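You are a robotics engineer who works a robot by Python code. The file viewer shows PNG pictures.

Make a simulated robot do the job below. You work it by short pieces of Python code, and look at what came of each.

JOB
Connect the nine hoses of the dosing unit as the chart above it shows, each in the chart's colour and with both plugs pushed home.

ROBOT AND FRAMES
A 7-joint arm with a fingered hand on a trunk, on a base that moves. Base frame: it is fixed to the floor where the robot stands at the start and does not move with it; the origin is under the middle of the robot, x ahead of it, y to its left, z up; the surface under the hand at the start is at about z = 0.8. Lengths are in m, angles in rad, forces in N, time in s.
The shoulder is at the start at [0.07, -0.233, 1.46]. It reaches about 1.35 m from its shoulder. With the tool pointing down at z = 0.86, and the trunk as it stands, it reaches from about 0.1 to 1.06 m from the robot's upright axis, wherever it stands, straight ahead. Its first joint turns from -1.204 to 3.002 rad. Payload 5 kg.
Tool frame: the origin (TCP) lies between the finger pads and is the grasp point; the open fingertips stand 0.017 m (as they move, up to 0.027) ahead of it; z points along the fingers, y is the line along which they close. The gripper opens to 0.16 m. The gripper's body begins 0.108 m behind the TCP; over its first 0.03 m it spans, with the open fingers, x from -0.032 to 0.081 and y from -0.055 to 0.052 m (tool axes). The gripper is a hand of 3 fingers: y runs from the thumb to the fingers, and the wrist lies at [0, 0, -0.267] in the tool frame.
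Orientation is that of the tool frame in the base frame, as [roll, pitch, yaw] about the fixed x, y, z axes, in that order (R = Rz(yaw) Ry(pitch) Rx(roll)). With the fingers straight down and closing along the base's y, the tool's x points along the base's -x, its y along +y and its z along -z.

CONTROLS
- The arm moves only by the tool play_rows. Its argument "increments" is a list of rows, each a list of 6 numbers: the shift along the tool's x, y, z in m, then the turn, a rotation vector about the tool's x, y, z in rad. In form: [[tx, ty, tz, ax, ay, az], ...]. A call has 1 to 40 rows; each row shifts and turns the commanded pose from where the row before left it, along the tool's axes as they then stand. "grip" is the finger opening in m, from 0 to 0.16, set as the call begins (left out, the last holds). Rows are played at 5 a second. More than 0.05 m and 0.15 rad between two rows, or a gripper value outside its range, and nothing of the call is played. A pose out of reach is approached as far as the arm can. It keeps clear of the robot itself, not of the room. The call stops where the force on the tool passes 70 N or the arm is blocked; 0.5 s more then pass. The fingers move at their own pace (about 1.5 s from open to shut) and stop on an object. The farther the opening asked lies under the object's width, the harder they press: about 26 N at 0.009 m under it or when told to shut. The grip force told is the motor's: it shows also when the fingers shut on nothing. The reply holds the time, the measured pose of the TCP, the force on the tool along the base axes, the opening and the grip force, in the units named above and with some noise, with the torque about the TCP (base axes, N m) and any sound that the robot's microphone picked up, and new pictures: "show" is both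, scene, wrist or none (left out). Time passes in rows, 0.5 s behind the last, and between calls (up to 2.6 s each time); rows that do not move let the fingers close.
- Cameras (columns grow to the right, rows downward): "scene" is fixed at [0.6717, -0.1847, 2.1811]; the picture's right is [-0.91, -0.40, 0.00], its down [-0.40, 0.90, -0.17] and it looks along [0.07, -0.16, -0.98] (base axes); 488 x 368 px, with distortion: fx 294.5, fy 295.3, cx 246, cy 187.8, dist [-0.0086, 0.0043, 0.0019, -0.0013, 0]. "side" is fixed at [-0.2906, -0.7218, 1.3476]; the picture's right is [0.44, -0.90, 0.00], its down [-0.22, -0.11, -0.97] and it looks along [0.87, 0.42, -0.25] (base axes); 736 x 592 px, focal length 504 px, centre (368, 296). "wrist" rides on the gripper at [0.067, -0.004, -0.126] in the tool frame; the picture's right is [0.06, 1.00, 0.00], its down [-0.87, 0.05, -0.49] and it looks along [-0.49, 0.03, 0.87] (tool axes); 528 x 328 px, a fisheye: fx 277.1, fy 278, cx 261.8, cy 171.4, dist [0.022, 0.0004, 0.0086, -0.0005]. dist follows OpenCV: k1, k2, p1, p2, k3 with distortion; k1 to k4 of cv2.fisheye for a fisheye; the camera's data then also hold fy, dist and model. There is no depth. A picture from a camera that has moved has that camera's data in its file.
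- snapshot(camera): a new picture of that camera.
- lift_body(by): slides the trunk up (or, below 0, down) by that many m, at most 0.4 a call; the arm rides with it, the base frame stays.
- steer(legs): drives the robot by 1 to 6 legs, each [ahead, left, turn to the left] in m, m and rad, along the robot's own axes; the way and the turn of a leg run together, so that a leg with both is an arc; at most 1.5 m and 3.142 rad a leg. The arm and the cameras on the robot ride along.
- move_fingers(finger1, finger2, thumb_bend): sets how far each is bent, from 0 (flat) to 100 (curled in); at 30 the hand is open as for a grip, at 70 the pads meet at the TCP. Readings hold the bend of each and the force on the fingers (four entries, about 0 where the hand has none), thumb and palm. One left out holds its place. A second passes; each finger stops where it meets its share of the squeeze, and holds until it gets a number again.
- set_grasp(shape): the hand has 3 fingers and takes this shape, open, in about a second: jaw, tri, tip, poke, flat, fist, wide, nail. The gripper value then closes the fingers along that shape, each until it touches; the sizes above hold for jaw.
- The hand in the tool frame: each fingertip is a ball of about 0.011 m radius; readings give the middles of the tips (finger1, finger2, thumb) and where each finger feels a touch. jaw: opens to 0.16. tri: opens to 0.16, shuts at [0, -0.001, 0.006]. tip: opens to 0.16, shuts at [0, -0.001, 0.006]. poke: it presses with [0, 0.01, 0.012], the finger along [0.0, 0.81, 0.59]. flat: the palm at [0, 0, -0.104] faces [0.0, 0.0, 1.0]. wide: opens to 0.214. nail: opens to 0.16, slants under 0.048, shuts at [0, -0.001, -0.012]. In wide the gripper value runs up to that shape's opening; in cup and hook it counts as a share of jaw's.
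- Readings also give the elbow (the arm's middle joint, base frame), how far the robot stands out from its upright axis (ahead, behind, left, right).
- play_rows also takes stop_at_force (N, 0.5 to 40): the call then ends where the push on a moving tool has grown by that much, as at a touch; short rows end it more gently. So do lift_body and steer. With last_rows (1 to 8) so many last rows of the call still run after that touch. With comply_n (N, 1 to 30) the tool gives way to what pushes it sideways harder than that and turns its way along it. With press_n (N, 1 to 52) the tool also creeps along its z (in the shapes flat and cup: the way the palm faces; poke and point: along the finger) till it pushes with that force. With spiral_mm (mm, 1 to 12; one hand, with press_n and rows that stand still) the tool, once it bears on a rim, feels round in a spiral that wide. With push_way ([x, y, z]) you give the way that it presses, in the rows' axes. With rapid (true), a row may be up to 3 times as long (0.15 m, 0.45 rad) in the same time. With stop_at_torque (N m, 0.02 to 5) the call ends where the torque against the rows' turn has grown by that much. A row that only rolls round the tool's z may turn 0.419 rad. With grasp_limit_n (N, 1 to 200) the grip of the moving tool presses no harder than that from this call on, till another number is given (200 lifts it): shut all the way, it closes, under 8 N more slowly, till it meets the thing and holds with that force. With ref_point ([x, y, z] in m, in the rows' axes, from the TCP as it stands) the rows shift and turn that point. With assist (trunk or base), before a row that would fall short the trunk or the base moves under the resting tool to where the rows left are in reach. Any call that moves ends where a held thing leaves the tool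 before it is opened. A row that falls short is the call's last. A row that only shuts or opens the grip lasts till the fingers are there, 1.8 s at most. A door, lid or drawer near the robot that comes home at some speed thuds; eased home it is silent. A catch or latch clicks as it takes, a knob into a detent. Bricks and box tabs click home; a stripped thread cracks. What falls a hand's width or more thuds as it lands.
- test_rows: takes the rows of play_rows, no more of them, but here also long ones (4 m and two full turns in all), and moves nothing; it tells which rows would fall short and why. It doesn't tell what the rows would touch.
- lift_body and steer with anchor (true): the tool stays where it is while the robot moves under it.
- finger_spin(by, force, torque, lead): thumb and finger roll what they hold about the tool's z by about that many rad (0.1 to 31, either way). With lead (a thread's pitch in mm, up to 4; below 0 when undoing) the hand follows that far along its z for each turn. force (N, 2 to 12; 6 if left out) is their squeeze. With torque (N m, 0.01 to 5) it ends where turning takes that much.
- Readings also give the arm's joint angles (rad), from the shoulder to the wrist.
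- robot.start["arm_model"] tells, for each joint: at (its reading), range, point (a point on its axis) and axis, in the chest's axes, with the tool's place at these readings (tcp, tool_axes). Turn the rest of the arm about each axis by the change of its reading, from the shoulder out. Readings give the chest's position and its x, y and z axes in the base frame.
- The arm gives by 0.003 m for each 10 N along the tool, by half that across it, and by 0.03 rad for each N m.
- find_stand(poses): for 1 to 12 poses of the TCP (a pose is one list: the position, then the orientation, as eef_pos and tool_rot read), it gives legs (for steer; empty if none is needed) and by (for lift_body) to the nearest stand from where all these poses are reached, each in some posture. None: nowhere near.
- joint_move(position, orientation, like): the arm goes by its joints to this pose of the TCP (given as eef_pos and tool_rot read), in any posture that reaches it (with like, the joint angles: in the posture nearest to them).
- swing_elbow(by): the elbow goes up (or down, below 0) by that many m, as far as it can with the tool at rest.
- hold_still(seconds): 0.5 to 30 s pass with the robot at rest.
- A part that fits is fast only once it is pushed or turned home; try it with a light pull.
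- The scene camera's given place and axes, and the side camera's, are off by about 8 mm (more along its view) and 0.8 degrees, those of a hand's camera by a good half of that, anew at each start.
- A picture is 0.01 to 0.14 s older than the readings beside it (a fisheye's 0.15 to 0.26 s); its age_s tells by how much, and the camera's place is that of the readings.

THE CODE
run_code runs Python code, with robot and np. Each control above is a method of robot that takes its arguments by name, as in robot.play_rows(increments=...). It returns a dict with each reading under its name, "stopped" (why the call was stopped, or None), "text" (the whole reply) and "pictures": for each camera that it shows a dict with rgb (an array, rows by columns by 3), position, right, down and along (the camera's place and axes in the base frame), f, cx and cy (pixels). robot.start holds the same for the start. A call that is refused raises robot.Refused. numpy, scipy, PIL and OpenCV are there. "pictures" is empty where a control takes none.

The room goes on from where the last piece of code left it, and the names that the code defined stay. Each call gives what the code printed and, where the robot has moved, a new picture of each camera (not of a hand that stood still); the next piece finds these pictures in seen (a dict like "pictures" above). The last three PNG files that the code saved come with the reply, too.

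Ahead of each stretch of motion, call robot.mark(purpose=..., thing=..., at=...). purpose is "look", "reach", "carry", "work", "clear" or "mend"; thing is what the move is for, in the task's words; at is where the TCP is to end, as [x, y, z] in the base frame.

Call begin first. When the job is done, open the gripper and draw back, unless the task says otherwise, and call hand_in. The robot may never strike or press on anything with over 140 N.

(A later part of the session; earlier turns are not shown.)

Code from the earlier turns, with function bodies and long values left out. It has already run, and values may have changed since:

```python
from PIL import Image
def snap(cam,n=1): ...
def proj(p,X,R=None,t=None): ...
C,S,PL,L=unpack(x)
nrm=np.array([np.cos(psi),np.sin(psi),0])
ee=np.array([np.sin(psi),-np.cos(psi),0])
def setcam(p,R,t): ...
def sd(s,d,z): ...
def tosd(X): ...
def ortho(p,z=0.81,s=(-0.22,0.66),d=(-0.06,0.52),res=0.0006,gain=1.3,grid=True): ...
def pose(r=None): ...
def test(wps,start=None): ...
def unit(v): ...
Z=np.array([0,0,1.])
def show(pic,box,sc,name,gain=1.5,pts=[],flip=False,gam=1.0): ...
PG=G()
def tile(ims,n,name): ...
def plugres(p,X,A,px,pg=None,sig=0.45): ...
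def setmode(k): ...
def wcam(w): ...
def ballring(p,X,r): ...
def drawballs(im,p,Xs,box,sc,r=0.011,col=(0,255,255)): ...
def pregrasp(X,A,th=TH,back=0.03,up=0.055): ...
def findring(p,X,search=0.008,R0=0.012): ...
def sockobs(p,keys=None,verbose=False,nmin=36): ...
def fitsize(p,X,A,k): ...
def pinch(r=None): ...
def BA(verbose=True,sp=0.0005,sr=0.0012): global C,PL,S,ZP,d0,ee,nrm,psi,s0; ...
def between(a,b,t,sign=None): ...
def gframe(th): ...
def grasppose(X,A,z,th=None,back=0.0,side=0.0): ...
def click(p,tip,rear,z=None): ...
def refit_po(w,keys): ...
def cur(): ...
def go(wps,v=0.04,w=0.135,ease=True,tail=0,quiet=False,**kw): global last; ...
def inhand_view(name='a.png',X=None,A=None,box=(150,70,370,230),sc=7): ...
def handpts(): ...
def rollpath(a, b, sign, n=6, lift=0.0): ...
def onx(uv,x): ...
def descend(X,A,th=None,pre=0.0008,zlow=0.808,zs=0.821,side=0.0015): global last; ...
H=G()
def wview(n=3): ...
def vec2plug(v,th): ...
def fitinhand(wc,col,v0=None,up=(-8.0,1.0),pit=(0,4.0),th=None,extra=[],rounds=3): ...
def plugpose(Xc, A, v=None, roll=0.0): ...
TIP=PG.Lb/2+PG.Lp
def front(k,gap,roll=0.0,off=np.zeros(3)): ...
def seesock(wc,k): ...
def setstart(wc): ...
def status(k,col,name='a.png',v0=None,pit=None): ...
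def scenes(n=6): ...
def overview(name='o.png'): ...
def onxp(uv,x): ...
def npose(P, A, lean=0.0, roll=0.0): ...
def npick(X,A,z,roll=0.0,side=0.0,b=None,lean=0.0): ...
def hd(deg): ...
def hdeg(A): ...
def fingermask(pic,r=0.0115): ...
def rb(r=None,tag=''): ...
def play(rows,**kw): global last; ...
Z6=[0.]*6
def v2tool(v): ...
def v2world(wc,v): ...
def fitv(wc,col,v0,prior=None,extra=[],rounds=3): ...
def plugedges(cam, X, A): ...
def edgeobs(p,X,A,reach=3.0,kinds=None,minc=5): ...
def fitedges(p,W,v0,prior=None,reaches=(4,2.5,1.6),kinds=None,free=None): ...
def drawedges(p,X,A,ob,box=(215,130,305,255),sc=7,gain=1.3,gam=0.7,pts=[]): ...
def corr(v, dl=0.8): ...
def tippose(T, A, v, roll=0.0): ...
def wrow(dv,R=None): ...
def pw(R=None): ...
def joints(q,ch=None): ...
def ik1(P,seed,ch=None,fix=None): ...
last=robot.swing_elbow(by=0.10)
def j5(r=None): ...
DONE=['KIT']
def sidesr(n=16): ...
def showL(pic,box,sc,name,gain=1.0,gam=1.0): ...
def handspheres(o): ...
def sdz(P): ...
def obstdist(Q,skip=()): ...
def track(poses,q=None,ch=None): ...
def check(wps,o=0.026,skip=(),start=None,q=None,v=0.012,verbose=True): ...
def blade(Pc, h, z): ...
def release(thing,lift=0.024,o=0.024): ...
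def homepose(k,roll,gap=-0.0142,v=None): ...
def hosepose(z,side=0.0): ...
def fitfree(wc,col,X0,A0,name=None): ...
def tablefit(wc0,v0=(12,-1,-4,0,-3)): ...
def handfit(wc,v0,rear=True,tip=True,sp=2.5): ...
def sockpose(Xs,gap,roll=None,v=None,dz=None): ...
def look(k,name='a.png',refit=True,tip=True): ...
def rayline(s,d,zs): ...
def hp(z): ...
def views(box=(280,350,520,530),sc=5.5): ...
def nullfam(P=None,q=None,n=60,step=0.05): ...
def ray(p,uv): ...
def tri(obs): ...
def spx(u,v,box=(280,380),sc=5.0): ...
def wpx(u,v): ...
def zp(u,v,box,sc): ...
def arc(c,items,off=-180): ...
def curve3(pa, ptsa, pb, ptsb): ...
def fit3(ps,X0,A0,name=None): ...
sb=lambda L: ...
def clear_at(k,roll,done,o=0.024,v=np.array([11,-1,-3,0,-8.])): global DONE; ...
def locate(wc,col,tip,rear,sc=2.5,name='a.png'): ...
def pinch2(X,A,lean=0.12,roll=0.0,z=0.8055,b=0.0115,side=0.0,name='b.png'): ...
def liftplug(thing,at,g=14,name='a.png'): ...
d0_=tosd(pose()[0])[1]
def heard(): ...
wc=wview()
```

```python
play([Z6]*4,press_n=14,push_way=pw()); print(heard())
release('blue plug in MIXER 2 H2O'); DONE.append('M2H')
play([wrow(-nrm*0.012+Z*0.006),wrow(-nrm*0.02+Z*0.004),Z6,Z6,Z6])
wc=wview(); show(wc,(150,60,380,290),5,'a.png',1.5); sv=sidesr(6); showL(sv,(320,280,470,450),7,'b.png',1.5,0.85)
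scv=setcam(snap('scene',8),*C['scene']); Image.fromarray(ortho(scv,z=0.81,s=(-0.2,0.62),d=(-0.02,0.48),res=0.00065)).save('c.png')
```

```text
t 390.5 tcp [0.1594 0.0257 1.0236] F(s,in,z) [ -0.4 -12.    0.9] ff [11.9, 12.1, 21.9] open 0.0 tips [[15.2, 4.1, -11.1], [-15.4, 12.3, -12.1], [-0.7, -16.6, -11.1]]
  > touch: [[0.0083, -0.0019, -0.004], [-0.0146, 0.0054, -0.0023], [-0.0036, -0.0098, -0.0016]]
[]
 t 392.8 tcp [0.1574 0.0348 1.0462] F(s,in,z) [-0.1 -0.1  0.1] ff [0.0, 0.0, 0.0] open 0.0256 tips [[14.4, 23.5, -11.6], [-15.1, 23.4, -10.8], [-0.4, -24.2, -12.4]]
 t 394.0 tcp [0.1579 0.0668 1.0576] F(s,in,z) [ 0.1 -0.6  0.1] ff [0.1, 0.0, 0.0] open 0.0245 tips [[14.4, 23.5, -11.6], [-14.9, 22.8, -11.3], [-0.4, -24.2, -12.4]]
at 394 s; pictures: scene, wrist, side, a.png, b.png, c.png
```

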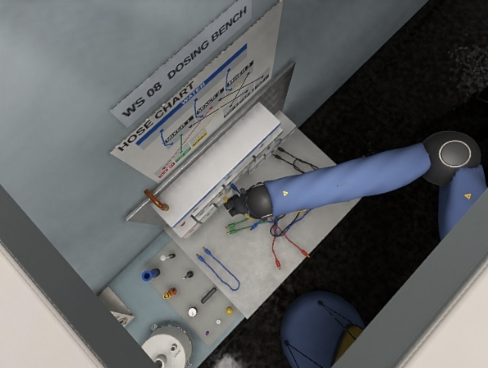

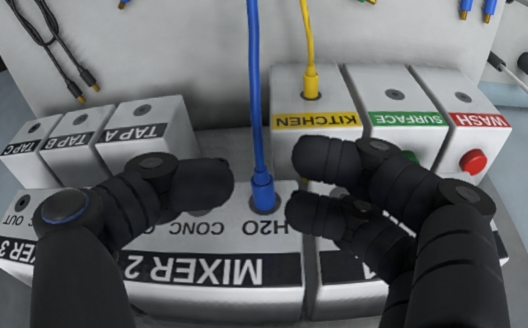

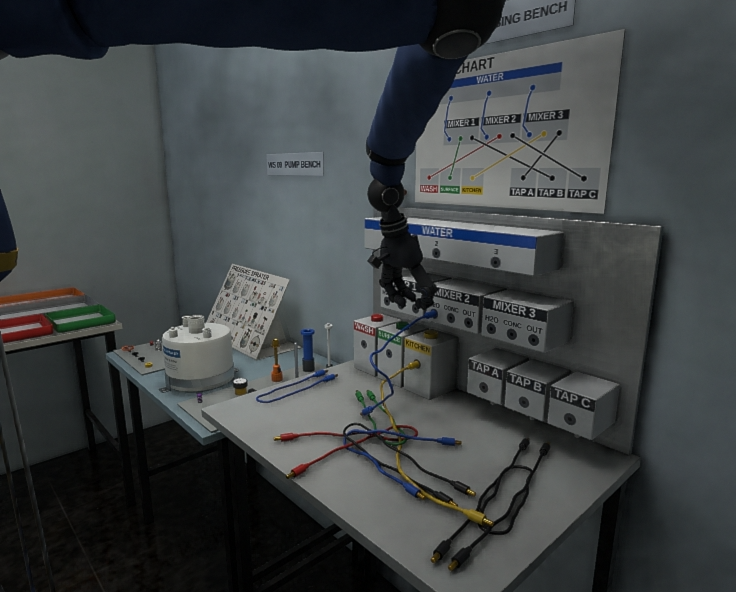

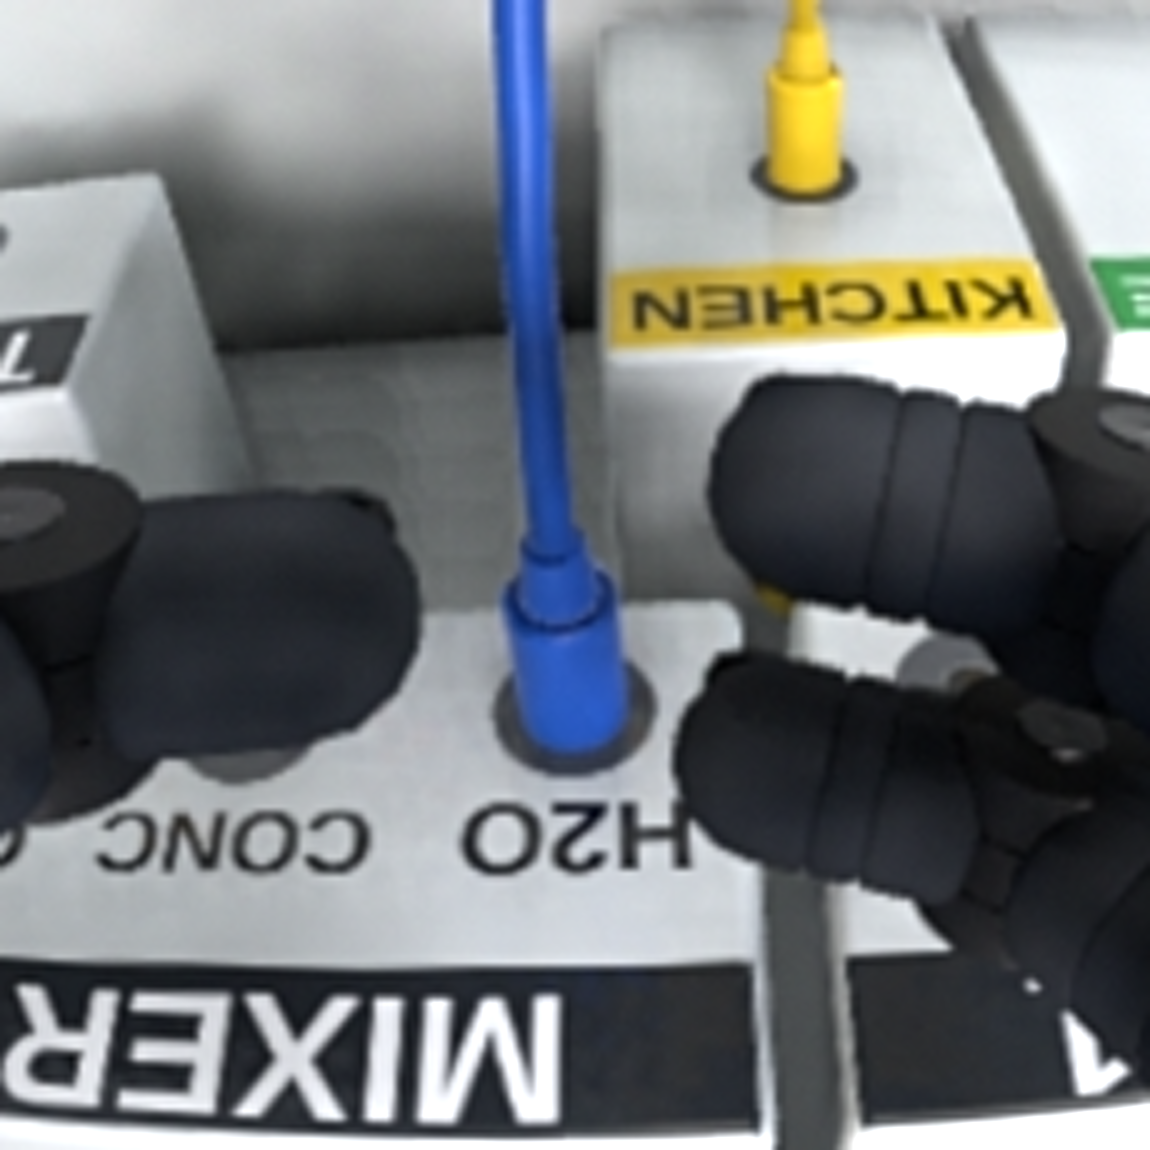

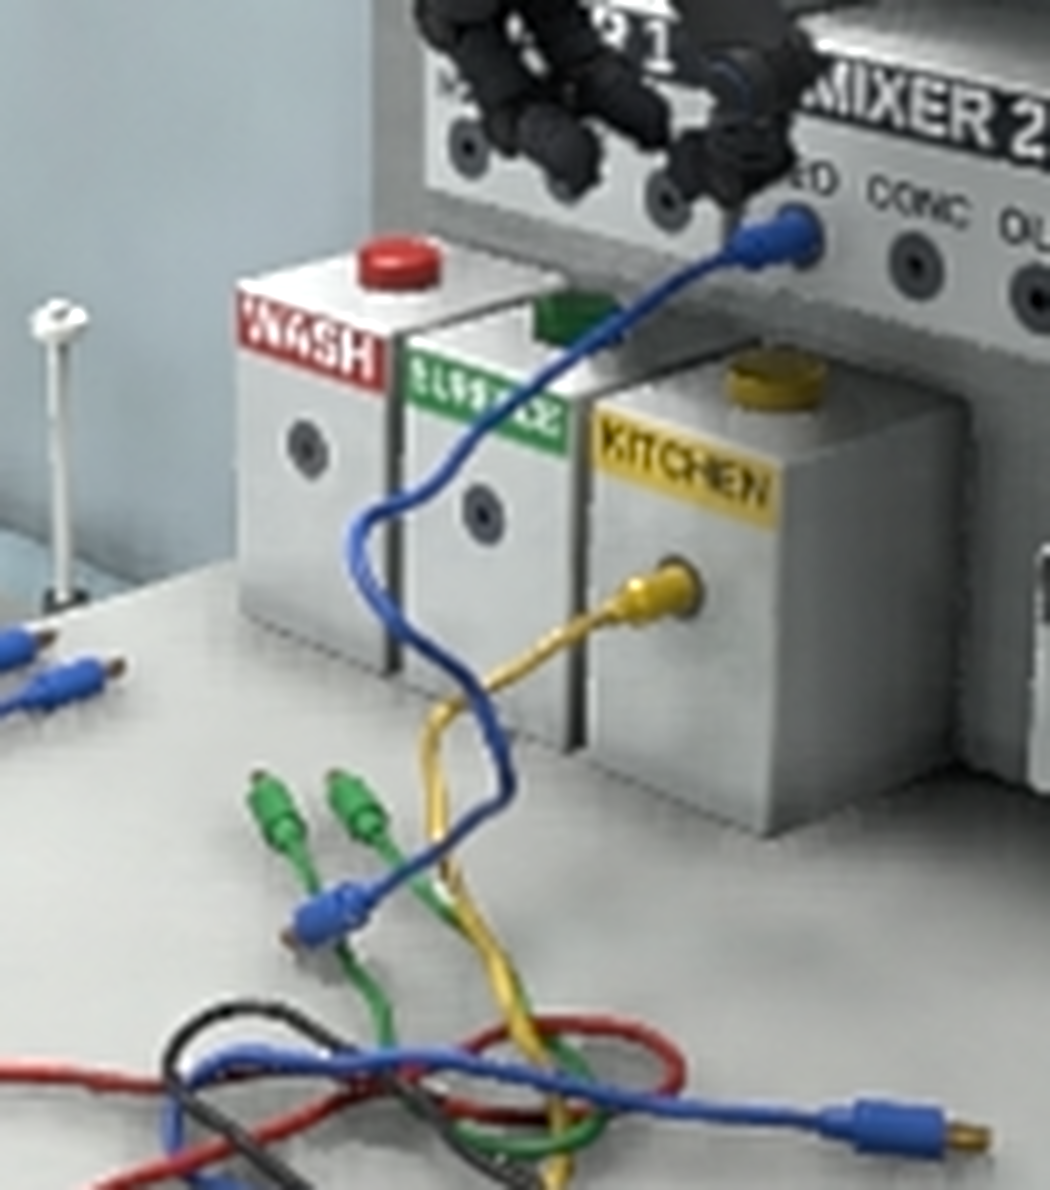

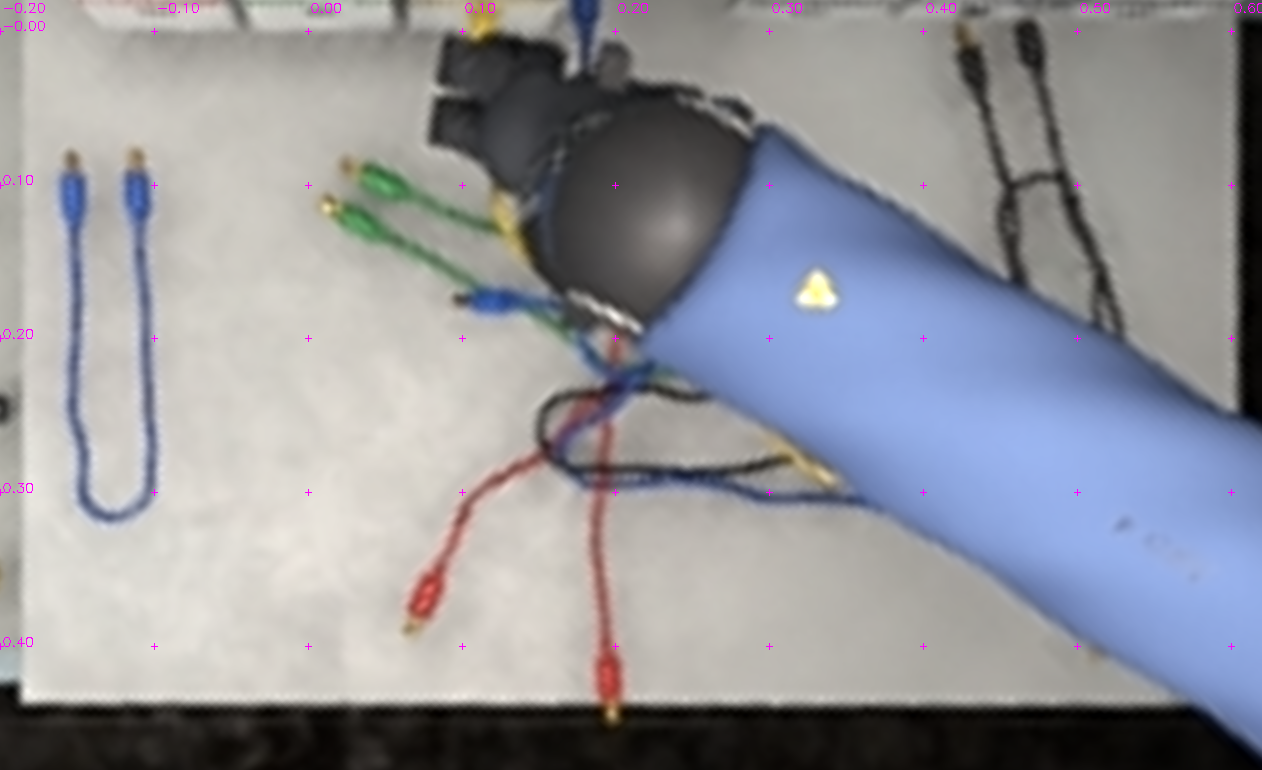

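```python
def ons(p,uv,s_):
    d=ray(p,uv); o=p['position']; t=(s_-tosd(o)[0])/(d@ee); return o+d*t
for u in [(730,255),(560,370),(430,490),(360,550),(410,635),(480,690),(510,790),(440,850)]:
    print(u,[tosd(ons(sv,zp(*u,(320,280),7),s_)).round(3) for s_ in (0.16,0.18,0.20)])
def opx(u,v,res=0.00065,s0_=-0.2,d0_=-0.02,z=0.81): return proj(scv,sd(s0_+u*res,d0_+v*res,z))[0]
T={}
for nm,s_,c_ in [('tip',(288,938),(457,300)),('body',(330,915),(492,300)),('relief',(372,893),(525,300)),('arch',(360,550),(615,378))]:
    X,e=tri([(sv,zp(*s_,(320,280),7)),(scv,opx(*c_))]); T[nm]=X; print(nm,tosd(X).round(4),e)
a=unit(T['tip']-T['relief']); print(hdeg(a),np.degrees(np.arcsin(a[2])))
```

```text
(730, 255) [array([0.16 , 0.035, 1.026]), array([0.18 , 0.058, 1.035]), array([0.2  , 0.081, 1.044])]
(560, 370) [array([0.16 , 0.115, 1.004]), array([0.18 , 0.136, 1.013]), array([0.2  , 0.157, 1.022])]
(430, 490) [array([0.16 , 0.172, 0.977]), array([0.18 , 0.192, 0.987]), array([0.2  , 0.211, 0.997])]
(360, 550) [array([0.16 , 0.202, 0.965]), array([0.18 , 0.22 , 0.975]), array([0.2  , 0.239, 0.986])]
(410, 635) [array([0.16 , 0.18 , 0.931]), array([0.18 , 0.2  , 0.942]), array([0.2  , 0.219, 0.954])]
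(480, 690) [array([0.16 , 0.149, 0.904]), array([0.18 , 0.169, 0.916]), array([0.2  , 0.189, 0.928])]
(510, 790) [array([0.16 , 0.135, 0.865]), array([0.18 , 0.155, 0.878]), array([0.2  , 0.176, 0.891])]
(440, 850) [array([0.16 , 0.166, 0.854]), array([0.18 , 0.186, 0.867]), array([0.2  , 0.205, 0.88 ])]
tip [0.0971 0.1751 0.802 ] [array([ 0.1, -0. ]), array([0. , 0.1])]
body [0.1189 0.1756 0.8187] [array([ 0.3, -0. ]), array([0. , 0.1])]
relief [0.1393 0.1757 0.8341] [array([ 0.3, -0. ]), array([0. , 0.1])]
arch [0.1816 0.2214 0.9758] [array([ 0.2, -0. ]), array([0. , 0.1])]
89.23124494697934 -37.31449901747663
at 394 s; pictures: none, as the robot has not moved
```

```python
def airpose(X,A,rel=0.09,b=0.0115,zx=-0.007,back=0.0,roll=0.0,side=-0.0007):
    ln=np.arcsin(A[2])+rel; R=npose(X,A,ln,roll)[1]
    return (X-R@np.array([-b,side,zx+back]),R)
Ph=airpose(T['body'],a,back=0.035)
W=[npose(sd(0.085,0.115,1.06),hd(25),lean=0.12),npose(sd(0.05,0.17,0.96),hd(72),lean=-0.35),Ph]
check(W); r=test(W); print(tosd(Ph[0]))
robot.mark(purpose='reach',thing='blue hose plug (other end)',at=[float(x) for x in airpose(T['body'],a)[0]])
if 'every row' in r['text']:
    go(W,v=0.035,w=0.14,tail=3,grip=0.026); wc=views((290,330,470,480),6.5)
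```

```text
30 steps; {} q end [ 1.49  0.46 -2.37  1.4  -1.29 -0.05 -0.2 ] min margin j5 0.13 j5 [-0.077  0.169  1.155]
every row is in reach
fingertips at the last pose, as now bent (base frame): [[0.638, -0.241, 0.866], [0.647, -0.218, 0.85], [0.686, -0.246, 0.859]]
[0.1138 0.1762 0.8485]
 t 398.2 tcp [0.1145 0.1765 0.8486] F(s,in,z) [-0.  -0.2  0. ] ff [0.1, 0.1, 0.0] open 0.0255 tips [[14.9, 24.5, -12.2], [-15.5, 23.7, -10.9], [-0.4, -24.8, -13.1]]
at 398 s; pictures: scene, wrist, side, a.png, b.png, c.png
```

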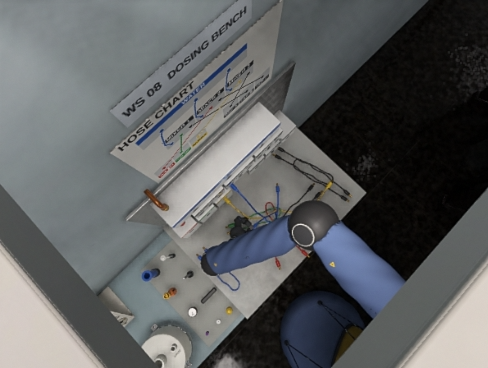

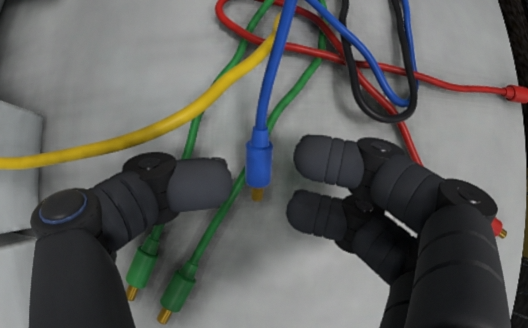

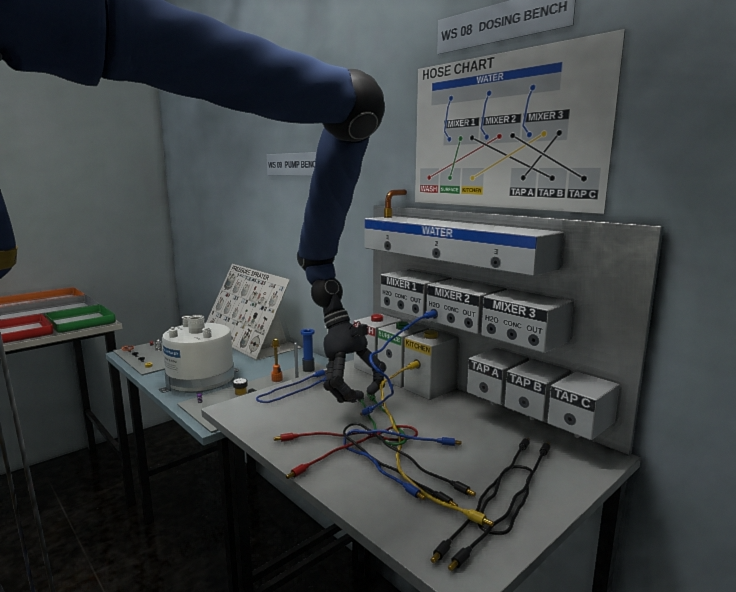

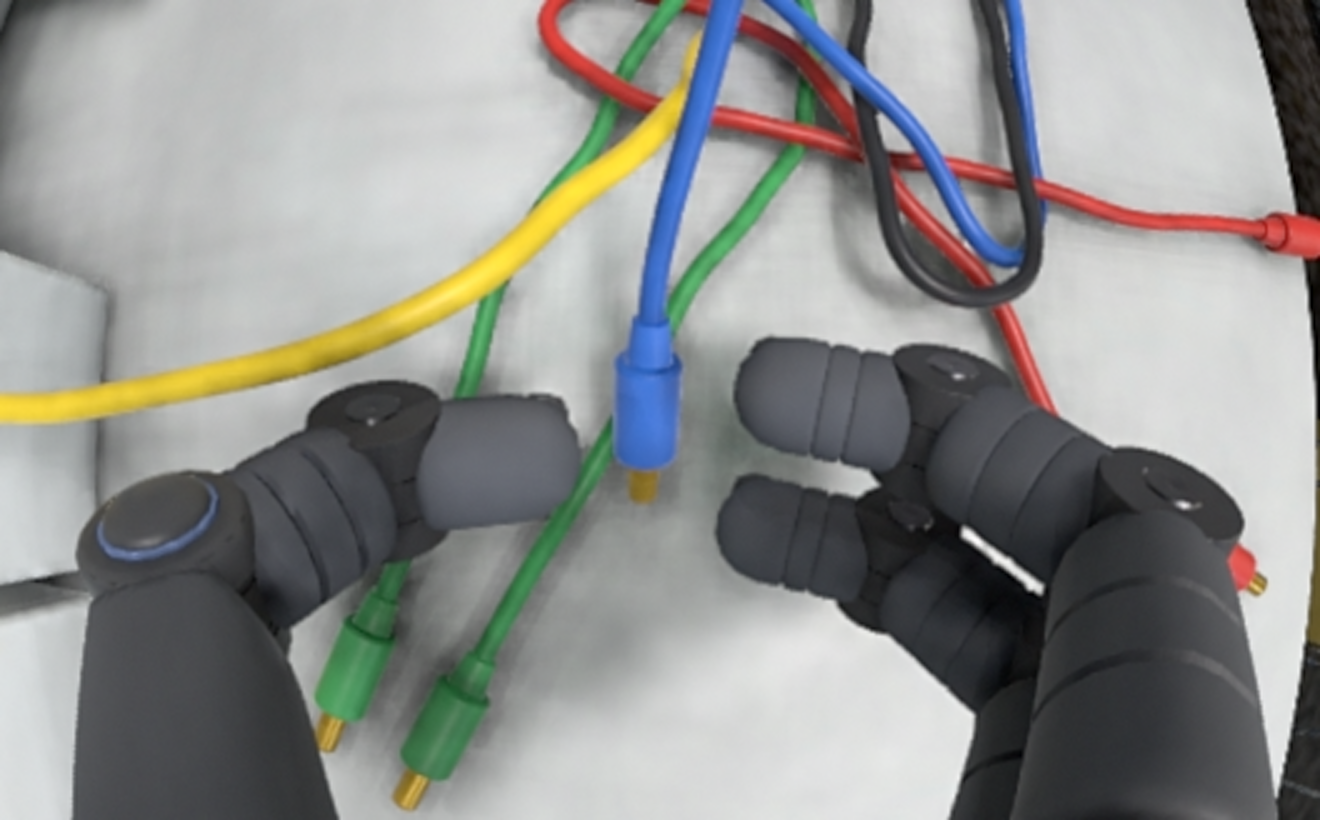

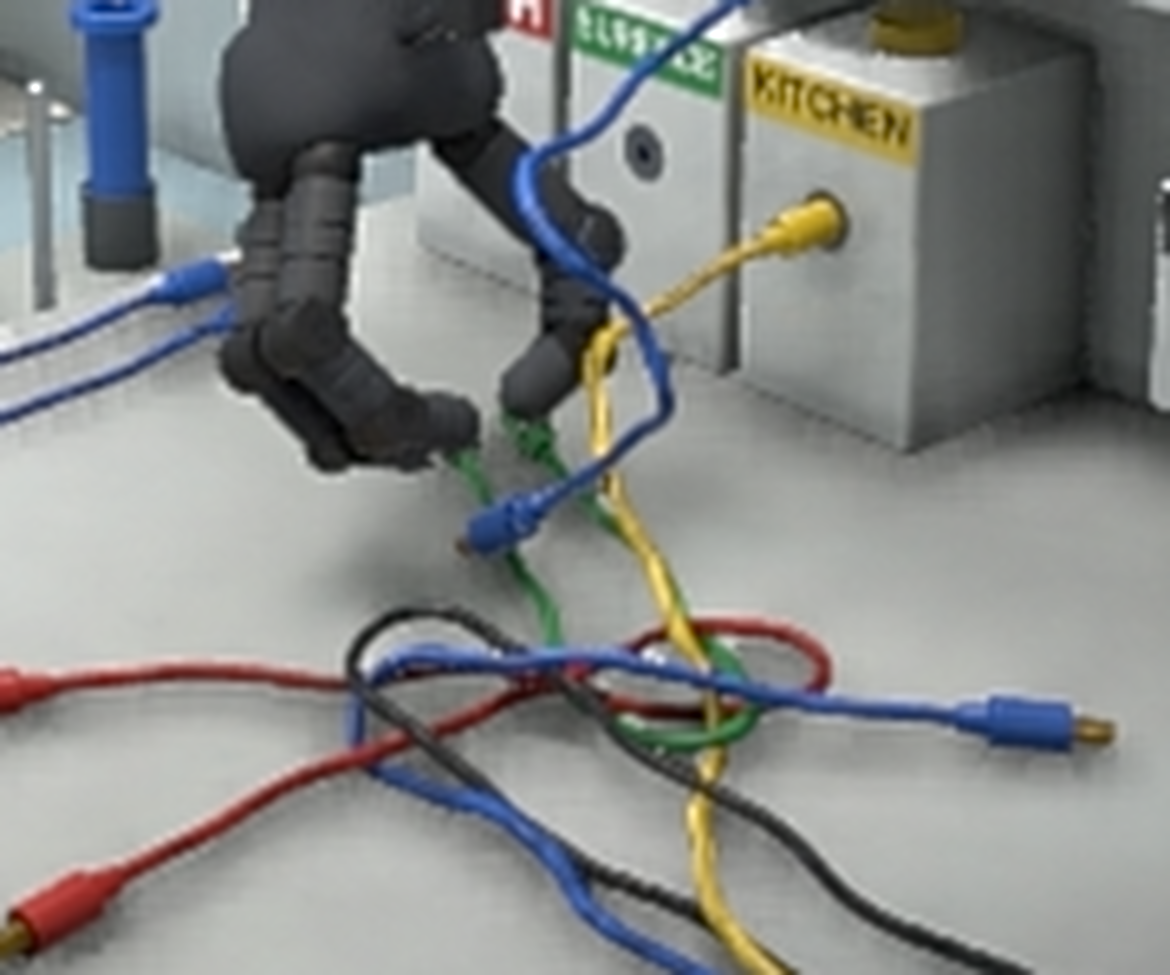

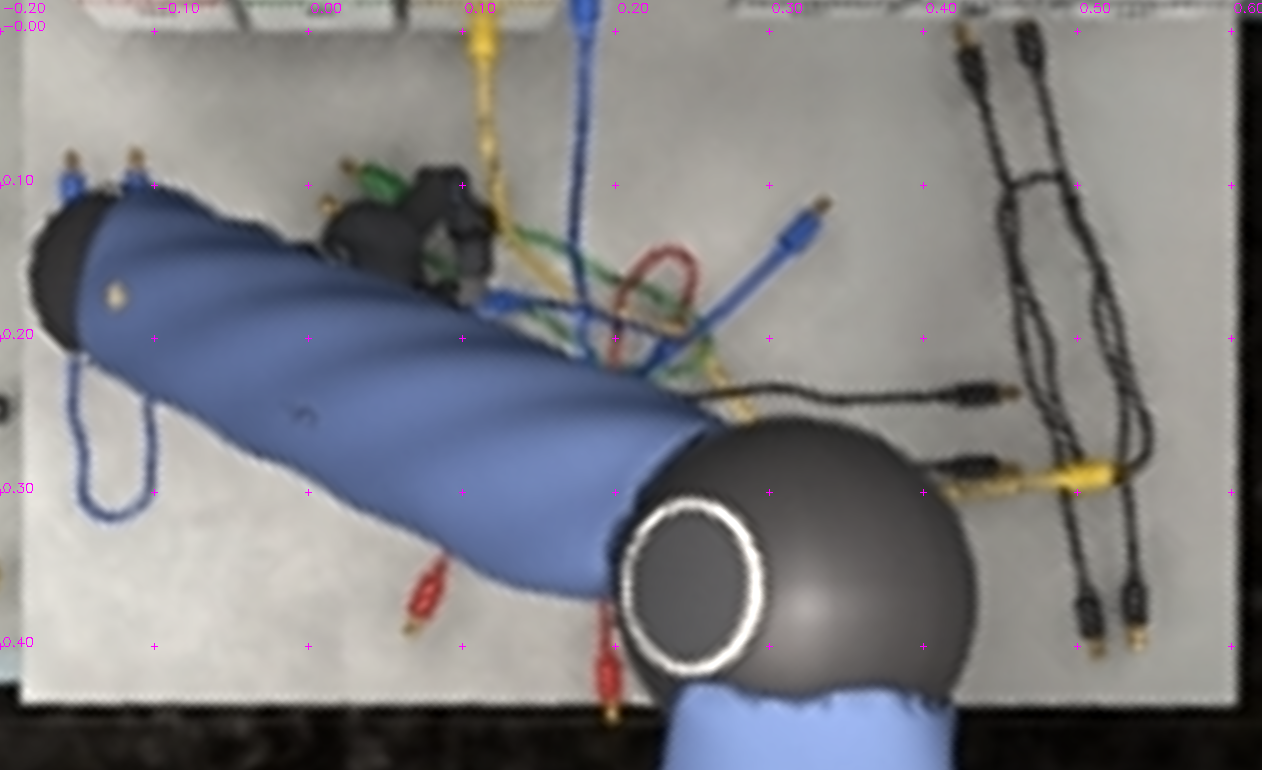

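```python
sv=sidesr(6); setmode('B'); T={}
for nm,w_,s_ in [('tip',(643,497),(462,548)),('body',(647,410),(502,525)),('relief',(652,322),(545,500))]:
    X,e=tri([(wc,wpx(*w_)),(sv,zp(*s_,(290,330),6.5))]); T[nm]=X; print(nm,tosd(X).round(4),e)
X,A=fit3(wc,T['body'],unit(T['tip']-T['relief']),'a.png'); print('tip',tosd(X+A*TIP))
def pinchair(P,name='b.png'):
    H.roll=0.0; H.dz=0.0
    r=go([P],v=0.012,tail=2,stop_at_force=4)
    if r['stopped']: print('STOPPED'); return None
    play([Z6]*2,grip=0.0,grasp_limit_n=5)
    for i in range(3):
        ff=np.array(last['finger forces'])
        if (ff>1.0).sum()>=3: break
        play([Z6]*2)
    wc0=wview(); return wc0
def vof(wc0,X,A):
    pt,Rt=wc0['tool']; x_=Rt.T@(X-pt)*1000; a_=Rt.T@A
    return np.array([-x_[0],x_[1],x_[2],np.degrees(np.arctan2(a_[1],-a_[0])),np.degrees(-np.arcsin(a_[2]))])
if abs(tosd(X+A*TIP)[2]-0.803)<0.002:
    setstart(wc); wc0=pinchair(airpose(X,A,rel=0.08,zx=-0.0065))
    if wc0: 
        u=vof(wc0,X,A); print('expected',u.round(1)); v,ob=handfit(wc0,u); H.v=v
        Image.fromarray(drawedges(wc0,*v2world(wc0,v),ob,box=(185,110,335,260),sc=7,gain=1.6)).save('b.png')
```

```text
tip [0.0982 0.1771 0.8023] [array([-0.4, -0.4]), array([-0.1, -0. ])]
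body [0.1199 0.1773 0.8195] [array([-0.3, -0.3]), array([-0.1,  0. ])]
relief [0.1391 0.1765 0.8357] [array([-2.2, -2. ]), array([-0.7,  0.1])]
fit3 [0.1201 0.1772 0.82  ] 89.3 pitch -34.0 res 0.39 79
tip [0.0981 0.1769 0.8051]
at 398 s; pictures: a.png
```

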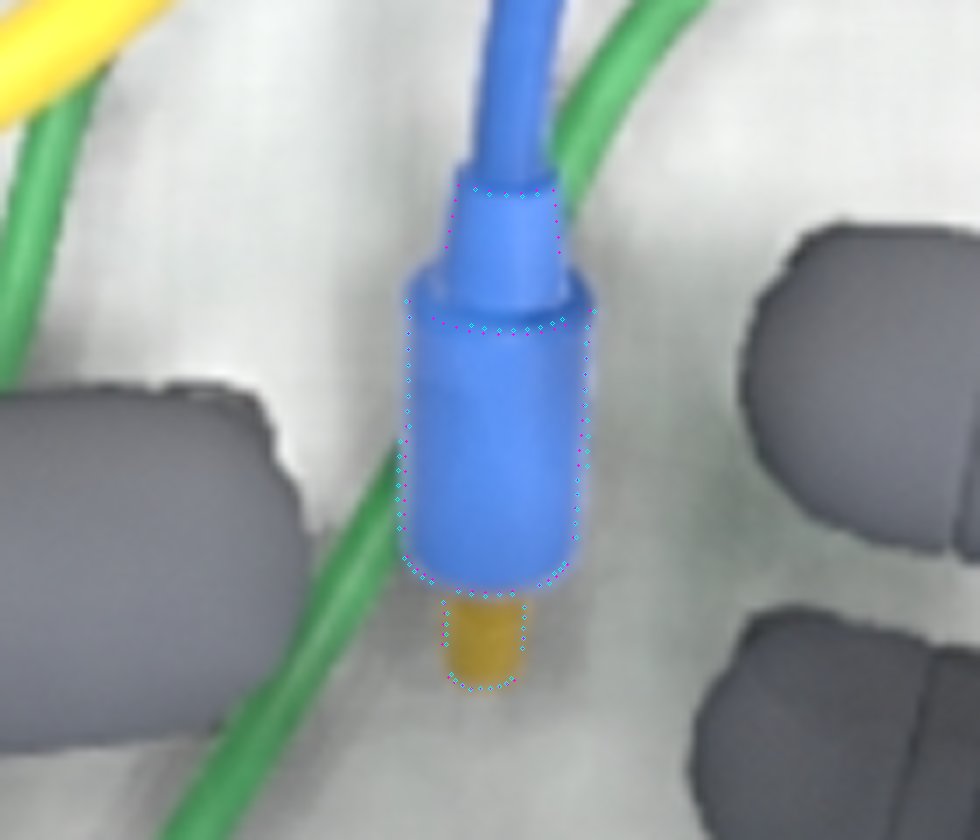

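```python
X=X+unit(X-wc['position'])*0.001; A=unit(hd(89.3)*np.cos(np.radians(36))-Z*np.sin(np.radians(36))); print(tosd(X+A*TIP))
setstart(wc); wc0=pinchair(airpose(X,A,rel=0.08,zx=-0.0065))
if wc0: 
    u=vof(wc0,X,A); print('expected',u.round(1)); v,ob=handfit(wc0,u); H.v=v
    Image.fromarray(drawedges(wc0,*v2world(wc0,v),ob,box=(185,110,335,260),sc=7,gain=1.6)).save('b.png')
```

```text
[0.0987 0.177  0.8033]
 t 400.6 tcp [0.1334 0.1772 0.8161] F(s,in,z) [ 0.2 -0.  -0.2] ff [0.0, 0.0, 0.0] open 0.0255 tips [[14.9, 24.5, -12.2], [-15.5, 23.7, -10.9], [-0.4, -24.8, -13.1]]
 t 401.8 tcp [0.1333 0.1771 0.8162] F(s,in,z) [0.3 0.  0.2] ff [1.0, 2.5, 3.6] open 0.0098 tips [[14.7, 12.7, -12.3], [-15.3, 14.0, -12.5], [0.0, -19.2, -12.9]]
  > touch: [[0.0127, 0.0046, -0.0102], [-0.0137, 0.0061, -0.0102], [0.0003, -0.0089, -0.0109]]
 t 402.5 tcp [0.1334 0.1772 0.8162] F(s,in,z) [ 0.1 -0.2 -0.2] ff [1.0, 2.9, 3.8] open 0.0093 tips [[14.7, 12.7, -12.3], [-15.3, 14.0, -12.5], [-0.2, -18.2, -12.7]]
  > touch: [[0.0129, 0.0035, -0.0111], [-0.0136, 0.0056, -0.0103], [-0.0008, -0.0087, -0.0113]]
 t 403.0 tcp [0.1333 0.1773 0.8162] F(s,in,z) [-0.4  0.1  0.3] ff [1.0, 3.3, 4.2] open 0.0092 tips [[14.7, 12.7, -12.3], [-15.0, 13.6, -10.6], [-0.2, -18.2, -12.7]]
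  > touch: [[0.0129, 0.004, -0.0102], [-0.0142, 0.0049, -0.0106], [-0.0008, -0.0091, -0.0106]]
 t 403.7 tcp [0.1333 0.1771 0.8162] F(s,in,z) [-0.3  0.1  0.6] ff [1.0, 3.1, 4.3] open 0.0092 tips [[15.6, 13.7, -12.1], [-15.0, 13.6, -10.6], [-0.2, -18.2, -12.7]]
  > touch: [[0.013, 0.005, -0.0099], [-0.0138, 0.0052, -0.0096], [-0.001, -0.0095, -0.011]]
expected [ 9.8 -1.4 -7.  -0.4 -4.4]
in hand v [ 9.8 -0.8 -8.7 -7.1 -4.3] res {0: -0.37, 1: 0.07, 2: 0.04, 3: 0.0, 4: 0.21, 5: -0.53, 7: -1.0}
at 404 s; pictures: scene, wrist, side, b.png
```

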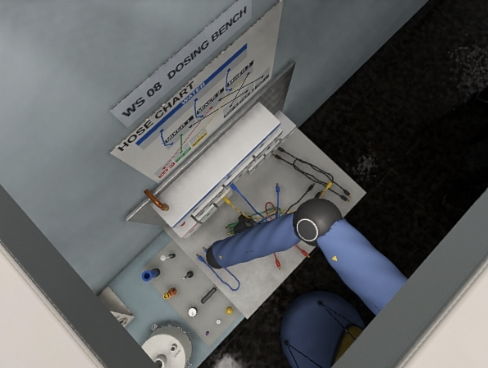

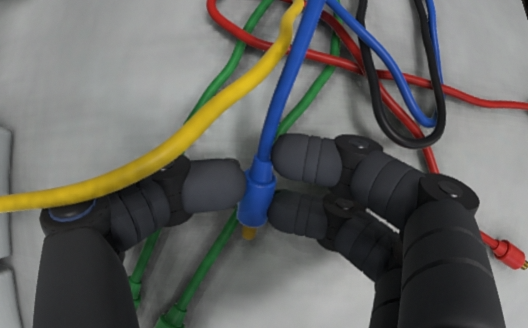

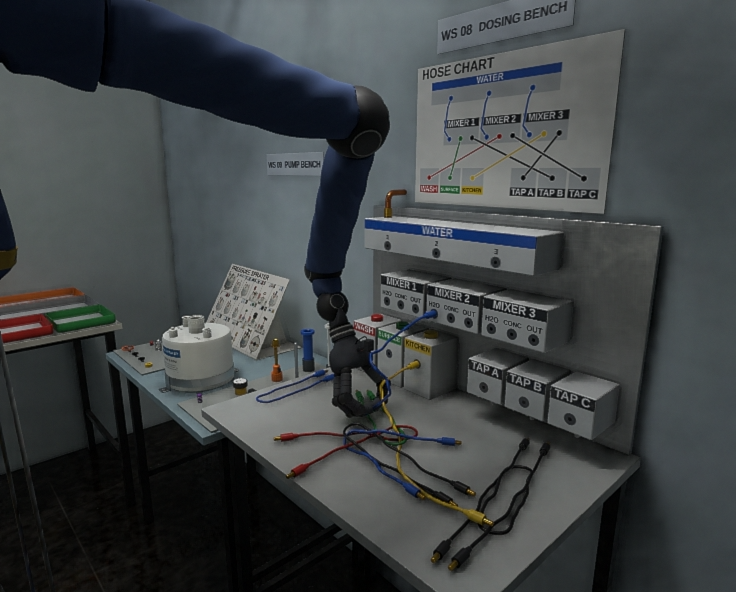

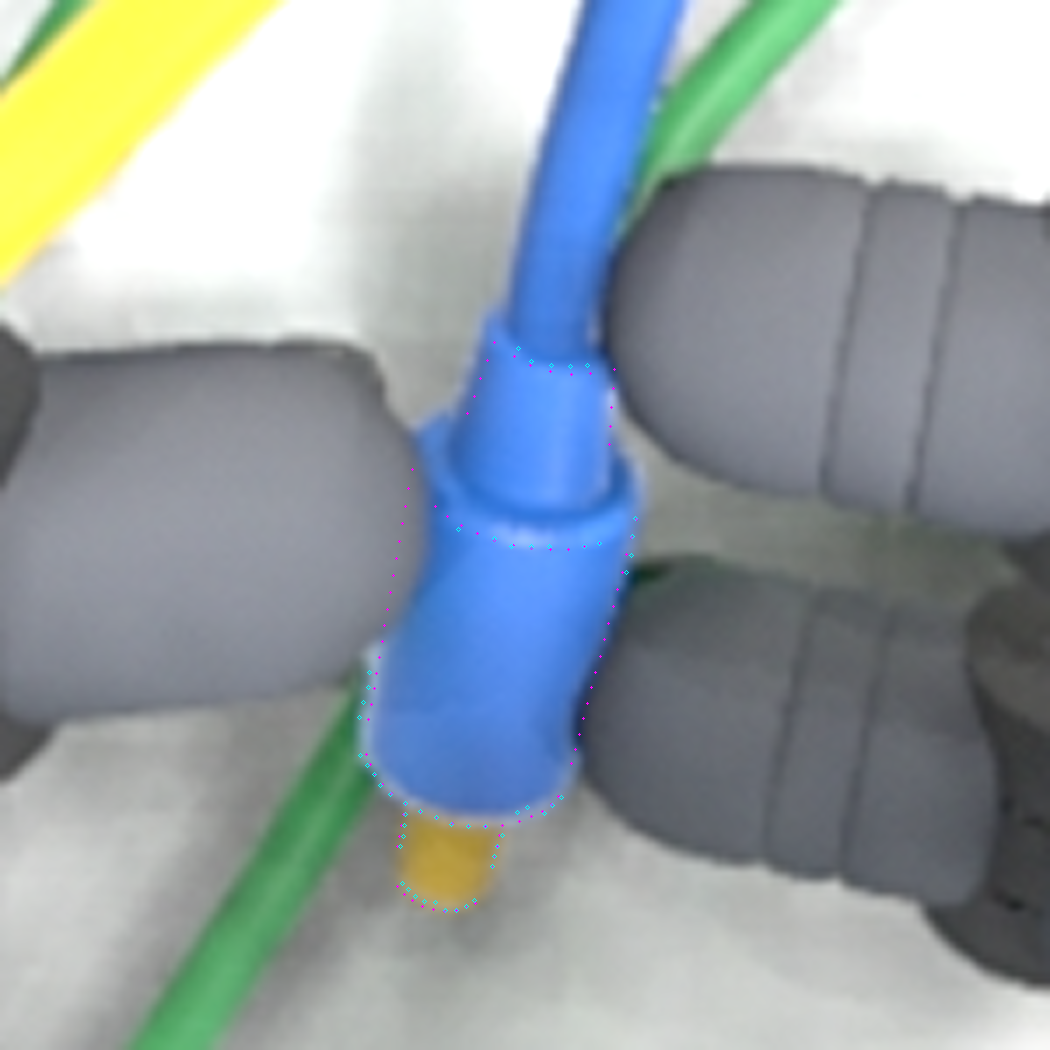

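```python
robot.mark(purpose='carry',thing='blue hose to WATER 2',at=[float(x) for x in S['W2']-nrm*0.026])
Rt=pose()[1]; u_=-Rt[:,2]
play([wrow(u_*0.005),wrow(u_*0.010),wrow(u_*0.015)],grip=0.0,grasp_limit_n=12)
Pn=sockpose(S['W2'],0.03)
W=[npose(sd(0.08,0.195,0.94),hd(78),lean=-0.3),npose(sd(0.075,0.185,1.09),hd(42),lean=0.0),npose(sd(0.125,0.125,1.165),hd(14),lean=0.1),Pn]
check(W,o=0.01); r=test(W)
if 'every row' in r['text']:
    go(W,v=0.035,w=0.13,tail=3)
    wc,v,Xs=look('W2'); sv=sidesr(3); showL(sv,(300,170,520,440),4,'b.png',1.5,0.85)
```

```text
t 405.0 tcp [0.1177 0.1793 0.8434] F(s,in,z) [ 0.1 -0.8 -0.6] ff [2.5, 6.1, 9.9] open 0.0062 tips [[15.2, 12.7, -11.6], [-15.2, 13.2, -10.8], [-0.1, -17.2, -13.0]]
  > touch: [[0.0126, 0.0038, -0.0105], [-0.0118, 0.0055, -0.0038], [-0.0027, -0.0086, -0.0063]]
37 steps; {} q end [ 1.81  1.03 -1.96  1.63 -1.31  0.03  0.85] min margin j5 0.14 j5 [0.162 0.106 1.52 ]
every row is in reach
fingertips at the last pose, as now bent (base frame): [[0.735, -0.312, 1.172], [0.764, -0.318, 1.174], [0.742, -0.344, 1.174]]
 t 409.2 tcp [0.1603 0.0665 1.1616] F(s,in,z) [-0.2  0.1 -0.5] ff [2.5, 6.4, 9.1] open 0.0056 tips [[15.2, 12.7, -11.6], [-15.2, 13.2, -10.8], [-0.1, -17.2, -13.0]]
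  > touch: [[0.0122, 0.0037, -0.0091], [-0.0119, 0.0065, -0.0047], [-0.0034, -0.0083, -0.0062]]
in hand v [ 9.8 -0.3 -9.3 -4.5 -3.7] res {0: 0.29, 1: 0.81, 2: -0.01, 4: -1.21, 7: -1.06}
ring (array([ 0.4,  0. , -0.6]), 39) tip-ring [-2.2 31.3  1.8] dir [-2.9  2.6] j5 [0.161 0.11  1.52 ] q [ 1.86  1.02 -2.03  1.65 -1.28  0.04  0.87]
at 409 s; pictures: scene, wrist, side, a.png, b.png
```

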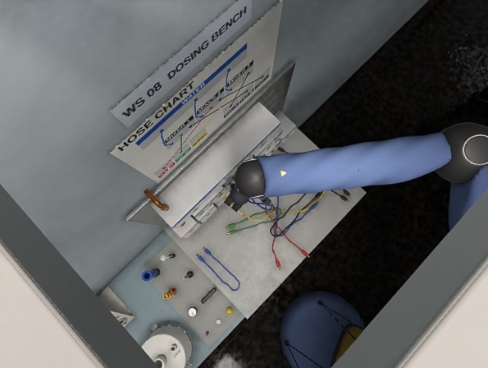

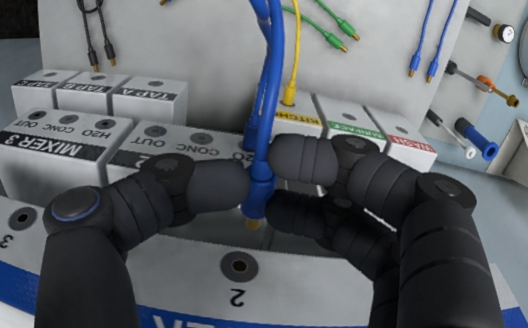

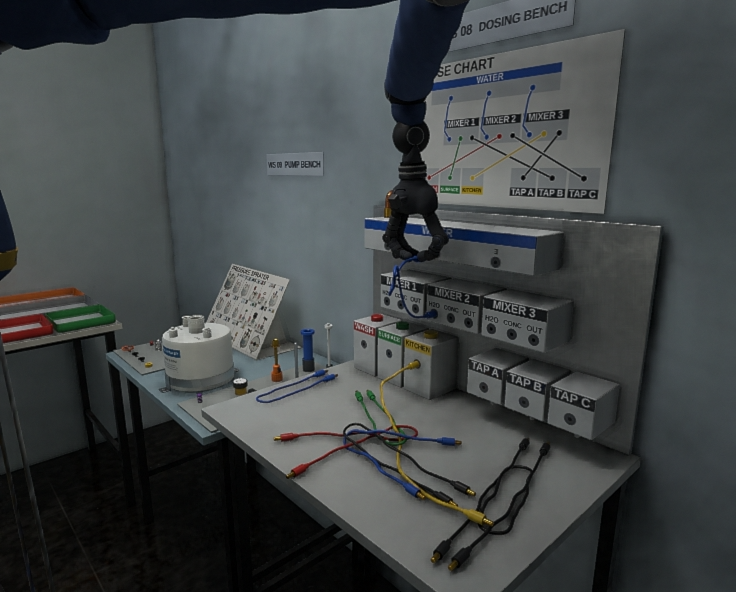

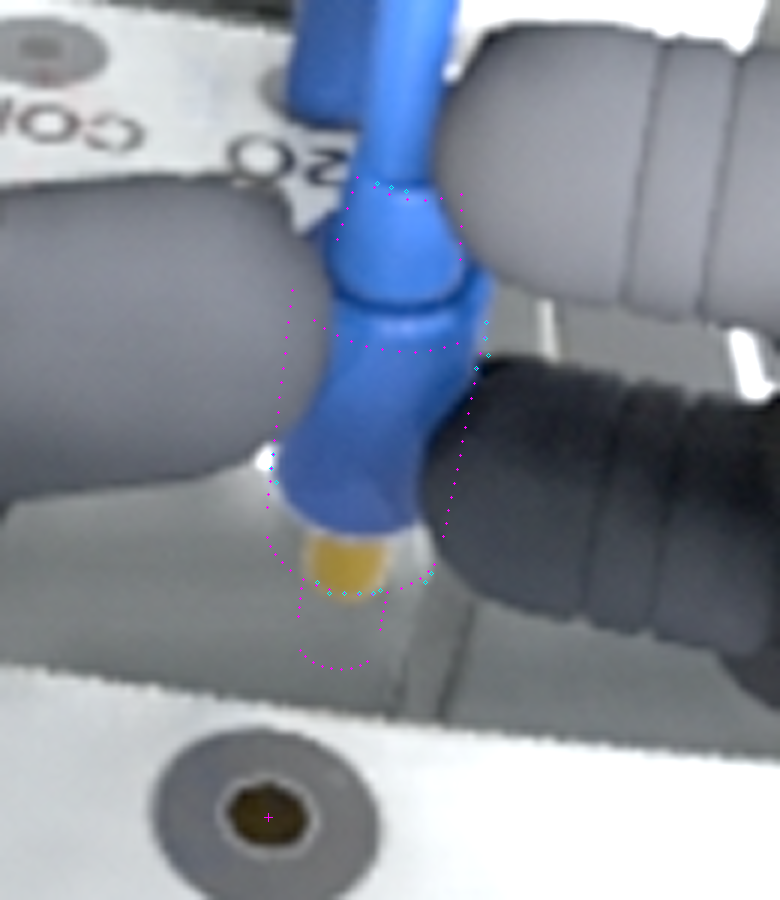

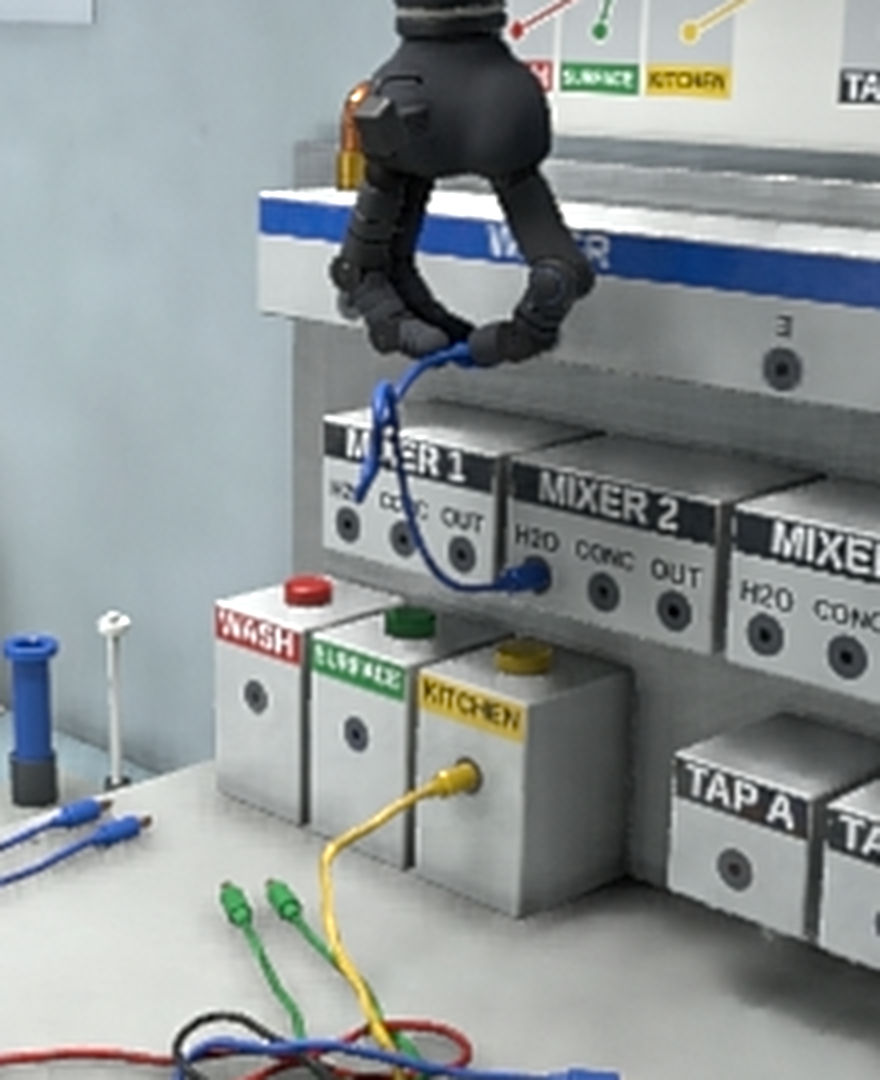

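```python
def refit(wc,v0,sp=6,name=None,pts=()):
    best=None
    for dz in (-3,0,3,6):
        for dp in (6,0,-6,-12,-18):
            u=np.array(v0,float)+[0,0,dz,0,dp]
            ob=edgeobs(wc,*v2world(wc,u),2.0,(0,1,2,3,4,5,7)); 
            if len(ob)<8: continue
            try: v,ob,r=fitedges(wc,lambda v:v2world(wc,v),u,kinds=(0,1,2,3,4,5),free=[1,2,3,4],prior={4:(u[4],sp)},reaches=(2.5,1.5))
            except Exception as e: continue
            K=np.array([o[4] for o in ob]); sc=sum(min(1,o[3]/15)*np.exp(-(x/0.5)**2)*(2 if o[4] in (2,4) else 1) for o,x in zip(ob,r))
            if best is None or sc>best[0]: best=(sc,v,ob,r,K)
    sc,v,ob,r,K=best; print('refit',v.round(1),'score',round(sc,1),{int(k_):(int((K==k_).sum()),round(float(r[K==k_].mean()),2)) for k_ in set(K)})
    if name: Image.fromarray(drawedges(wc,*v2world(wc,v),ob,box=(195,130,325,280),sc=6,gain=1.6,pts=list(pts))).save(name)
    return v
v=refit(wc,[9.8,-0.5,-5,-6,-8],name='a.png')
print(PG.__dict__ if hasattr(PG,'__dict__') else PG)
```

```text
refit [ 9.8  0.  -2.3 -5.1 -9.1] score 30.9 {0: (6, 0.33), 1: (7, 0.01), 2: (5, 0.03), 3: (10, -0.12), 4: (9, -0.06), 5: (9, -0.17)}
{'Lb': 0.0248, 'rb': 0.0075, 'Lp': 0.0142, 'rp': 0.0037, 'Lr': 0.0105, 'rr': (0.0052, 0.0037), 'tc': 0.0008}
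at 409 s; pictures: a.png
```

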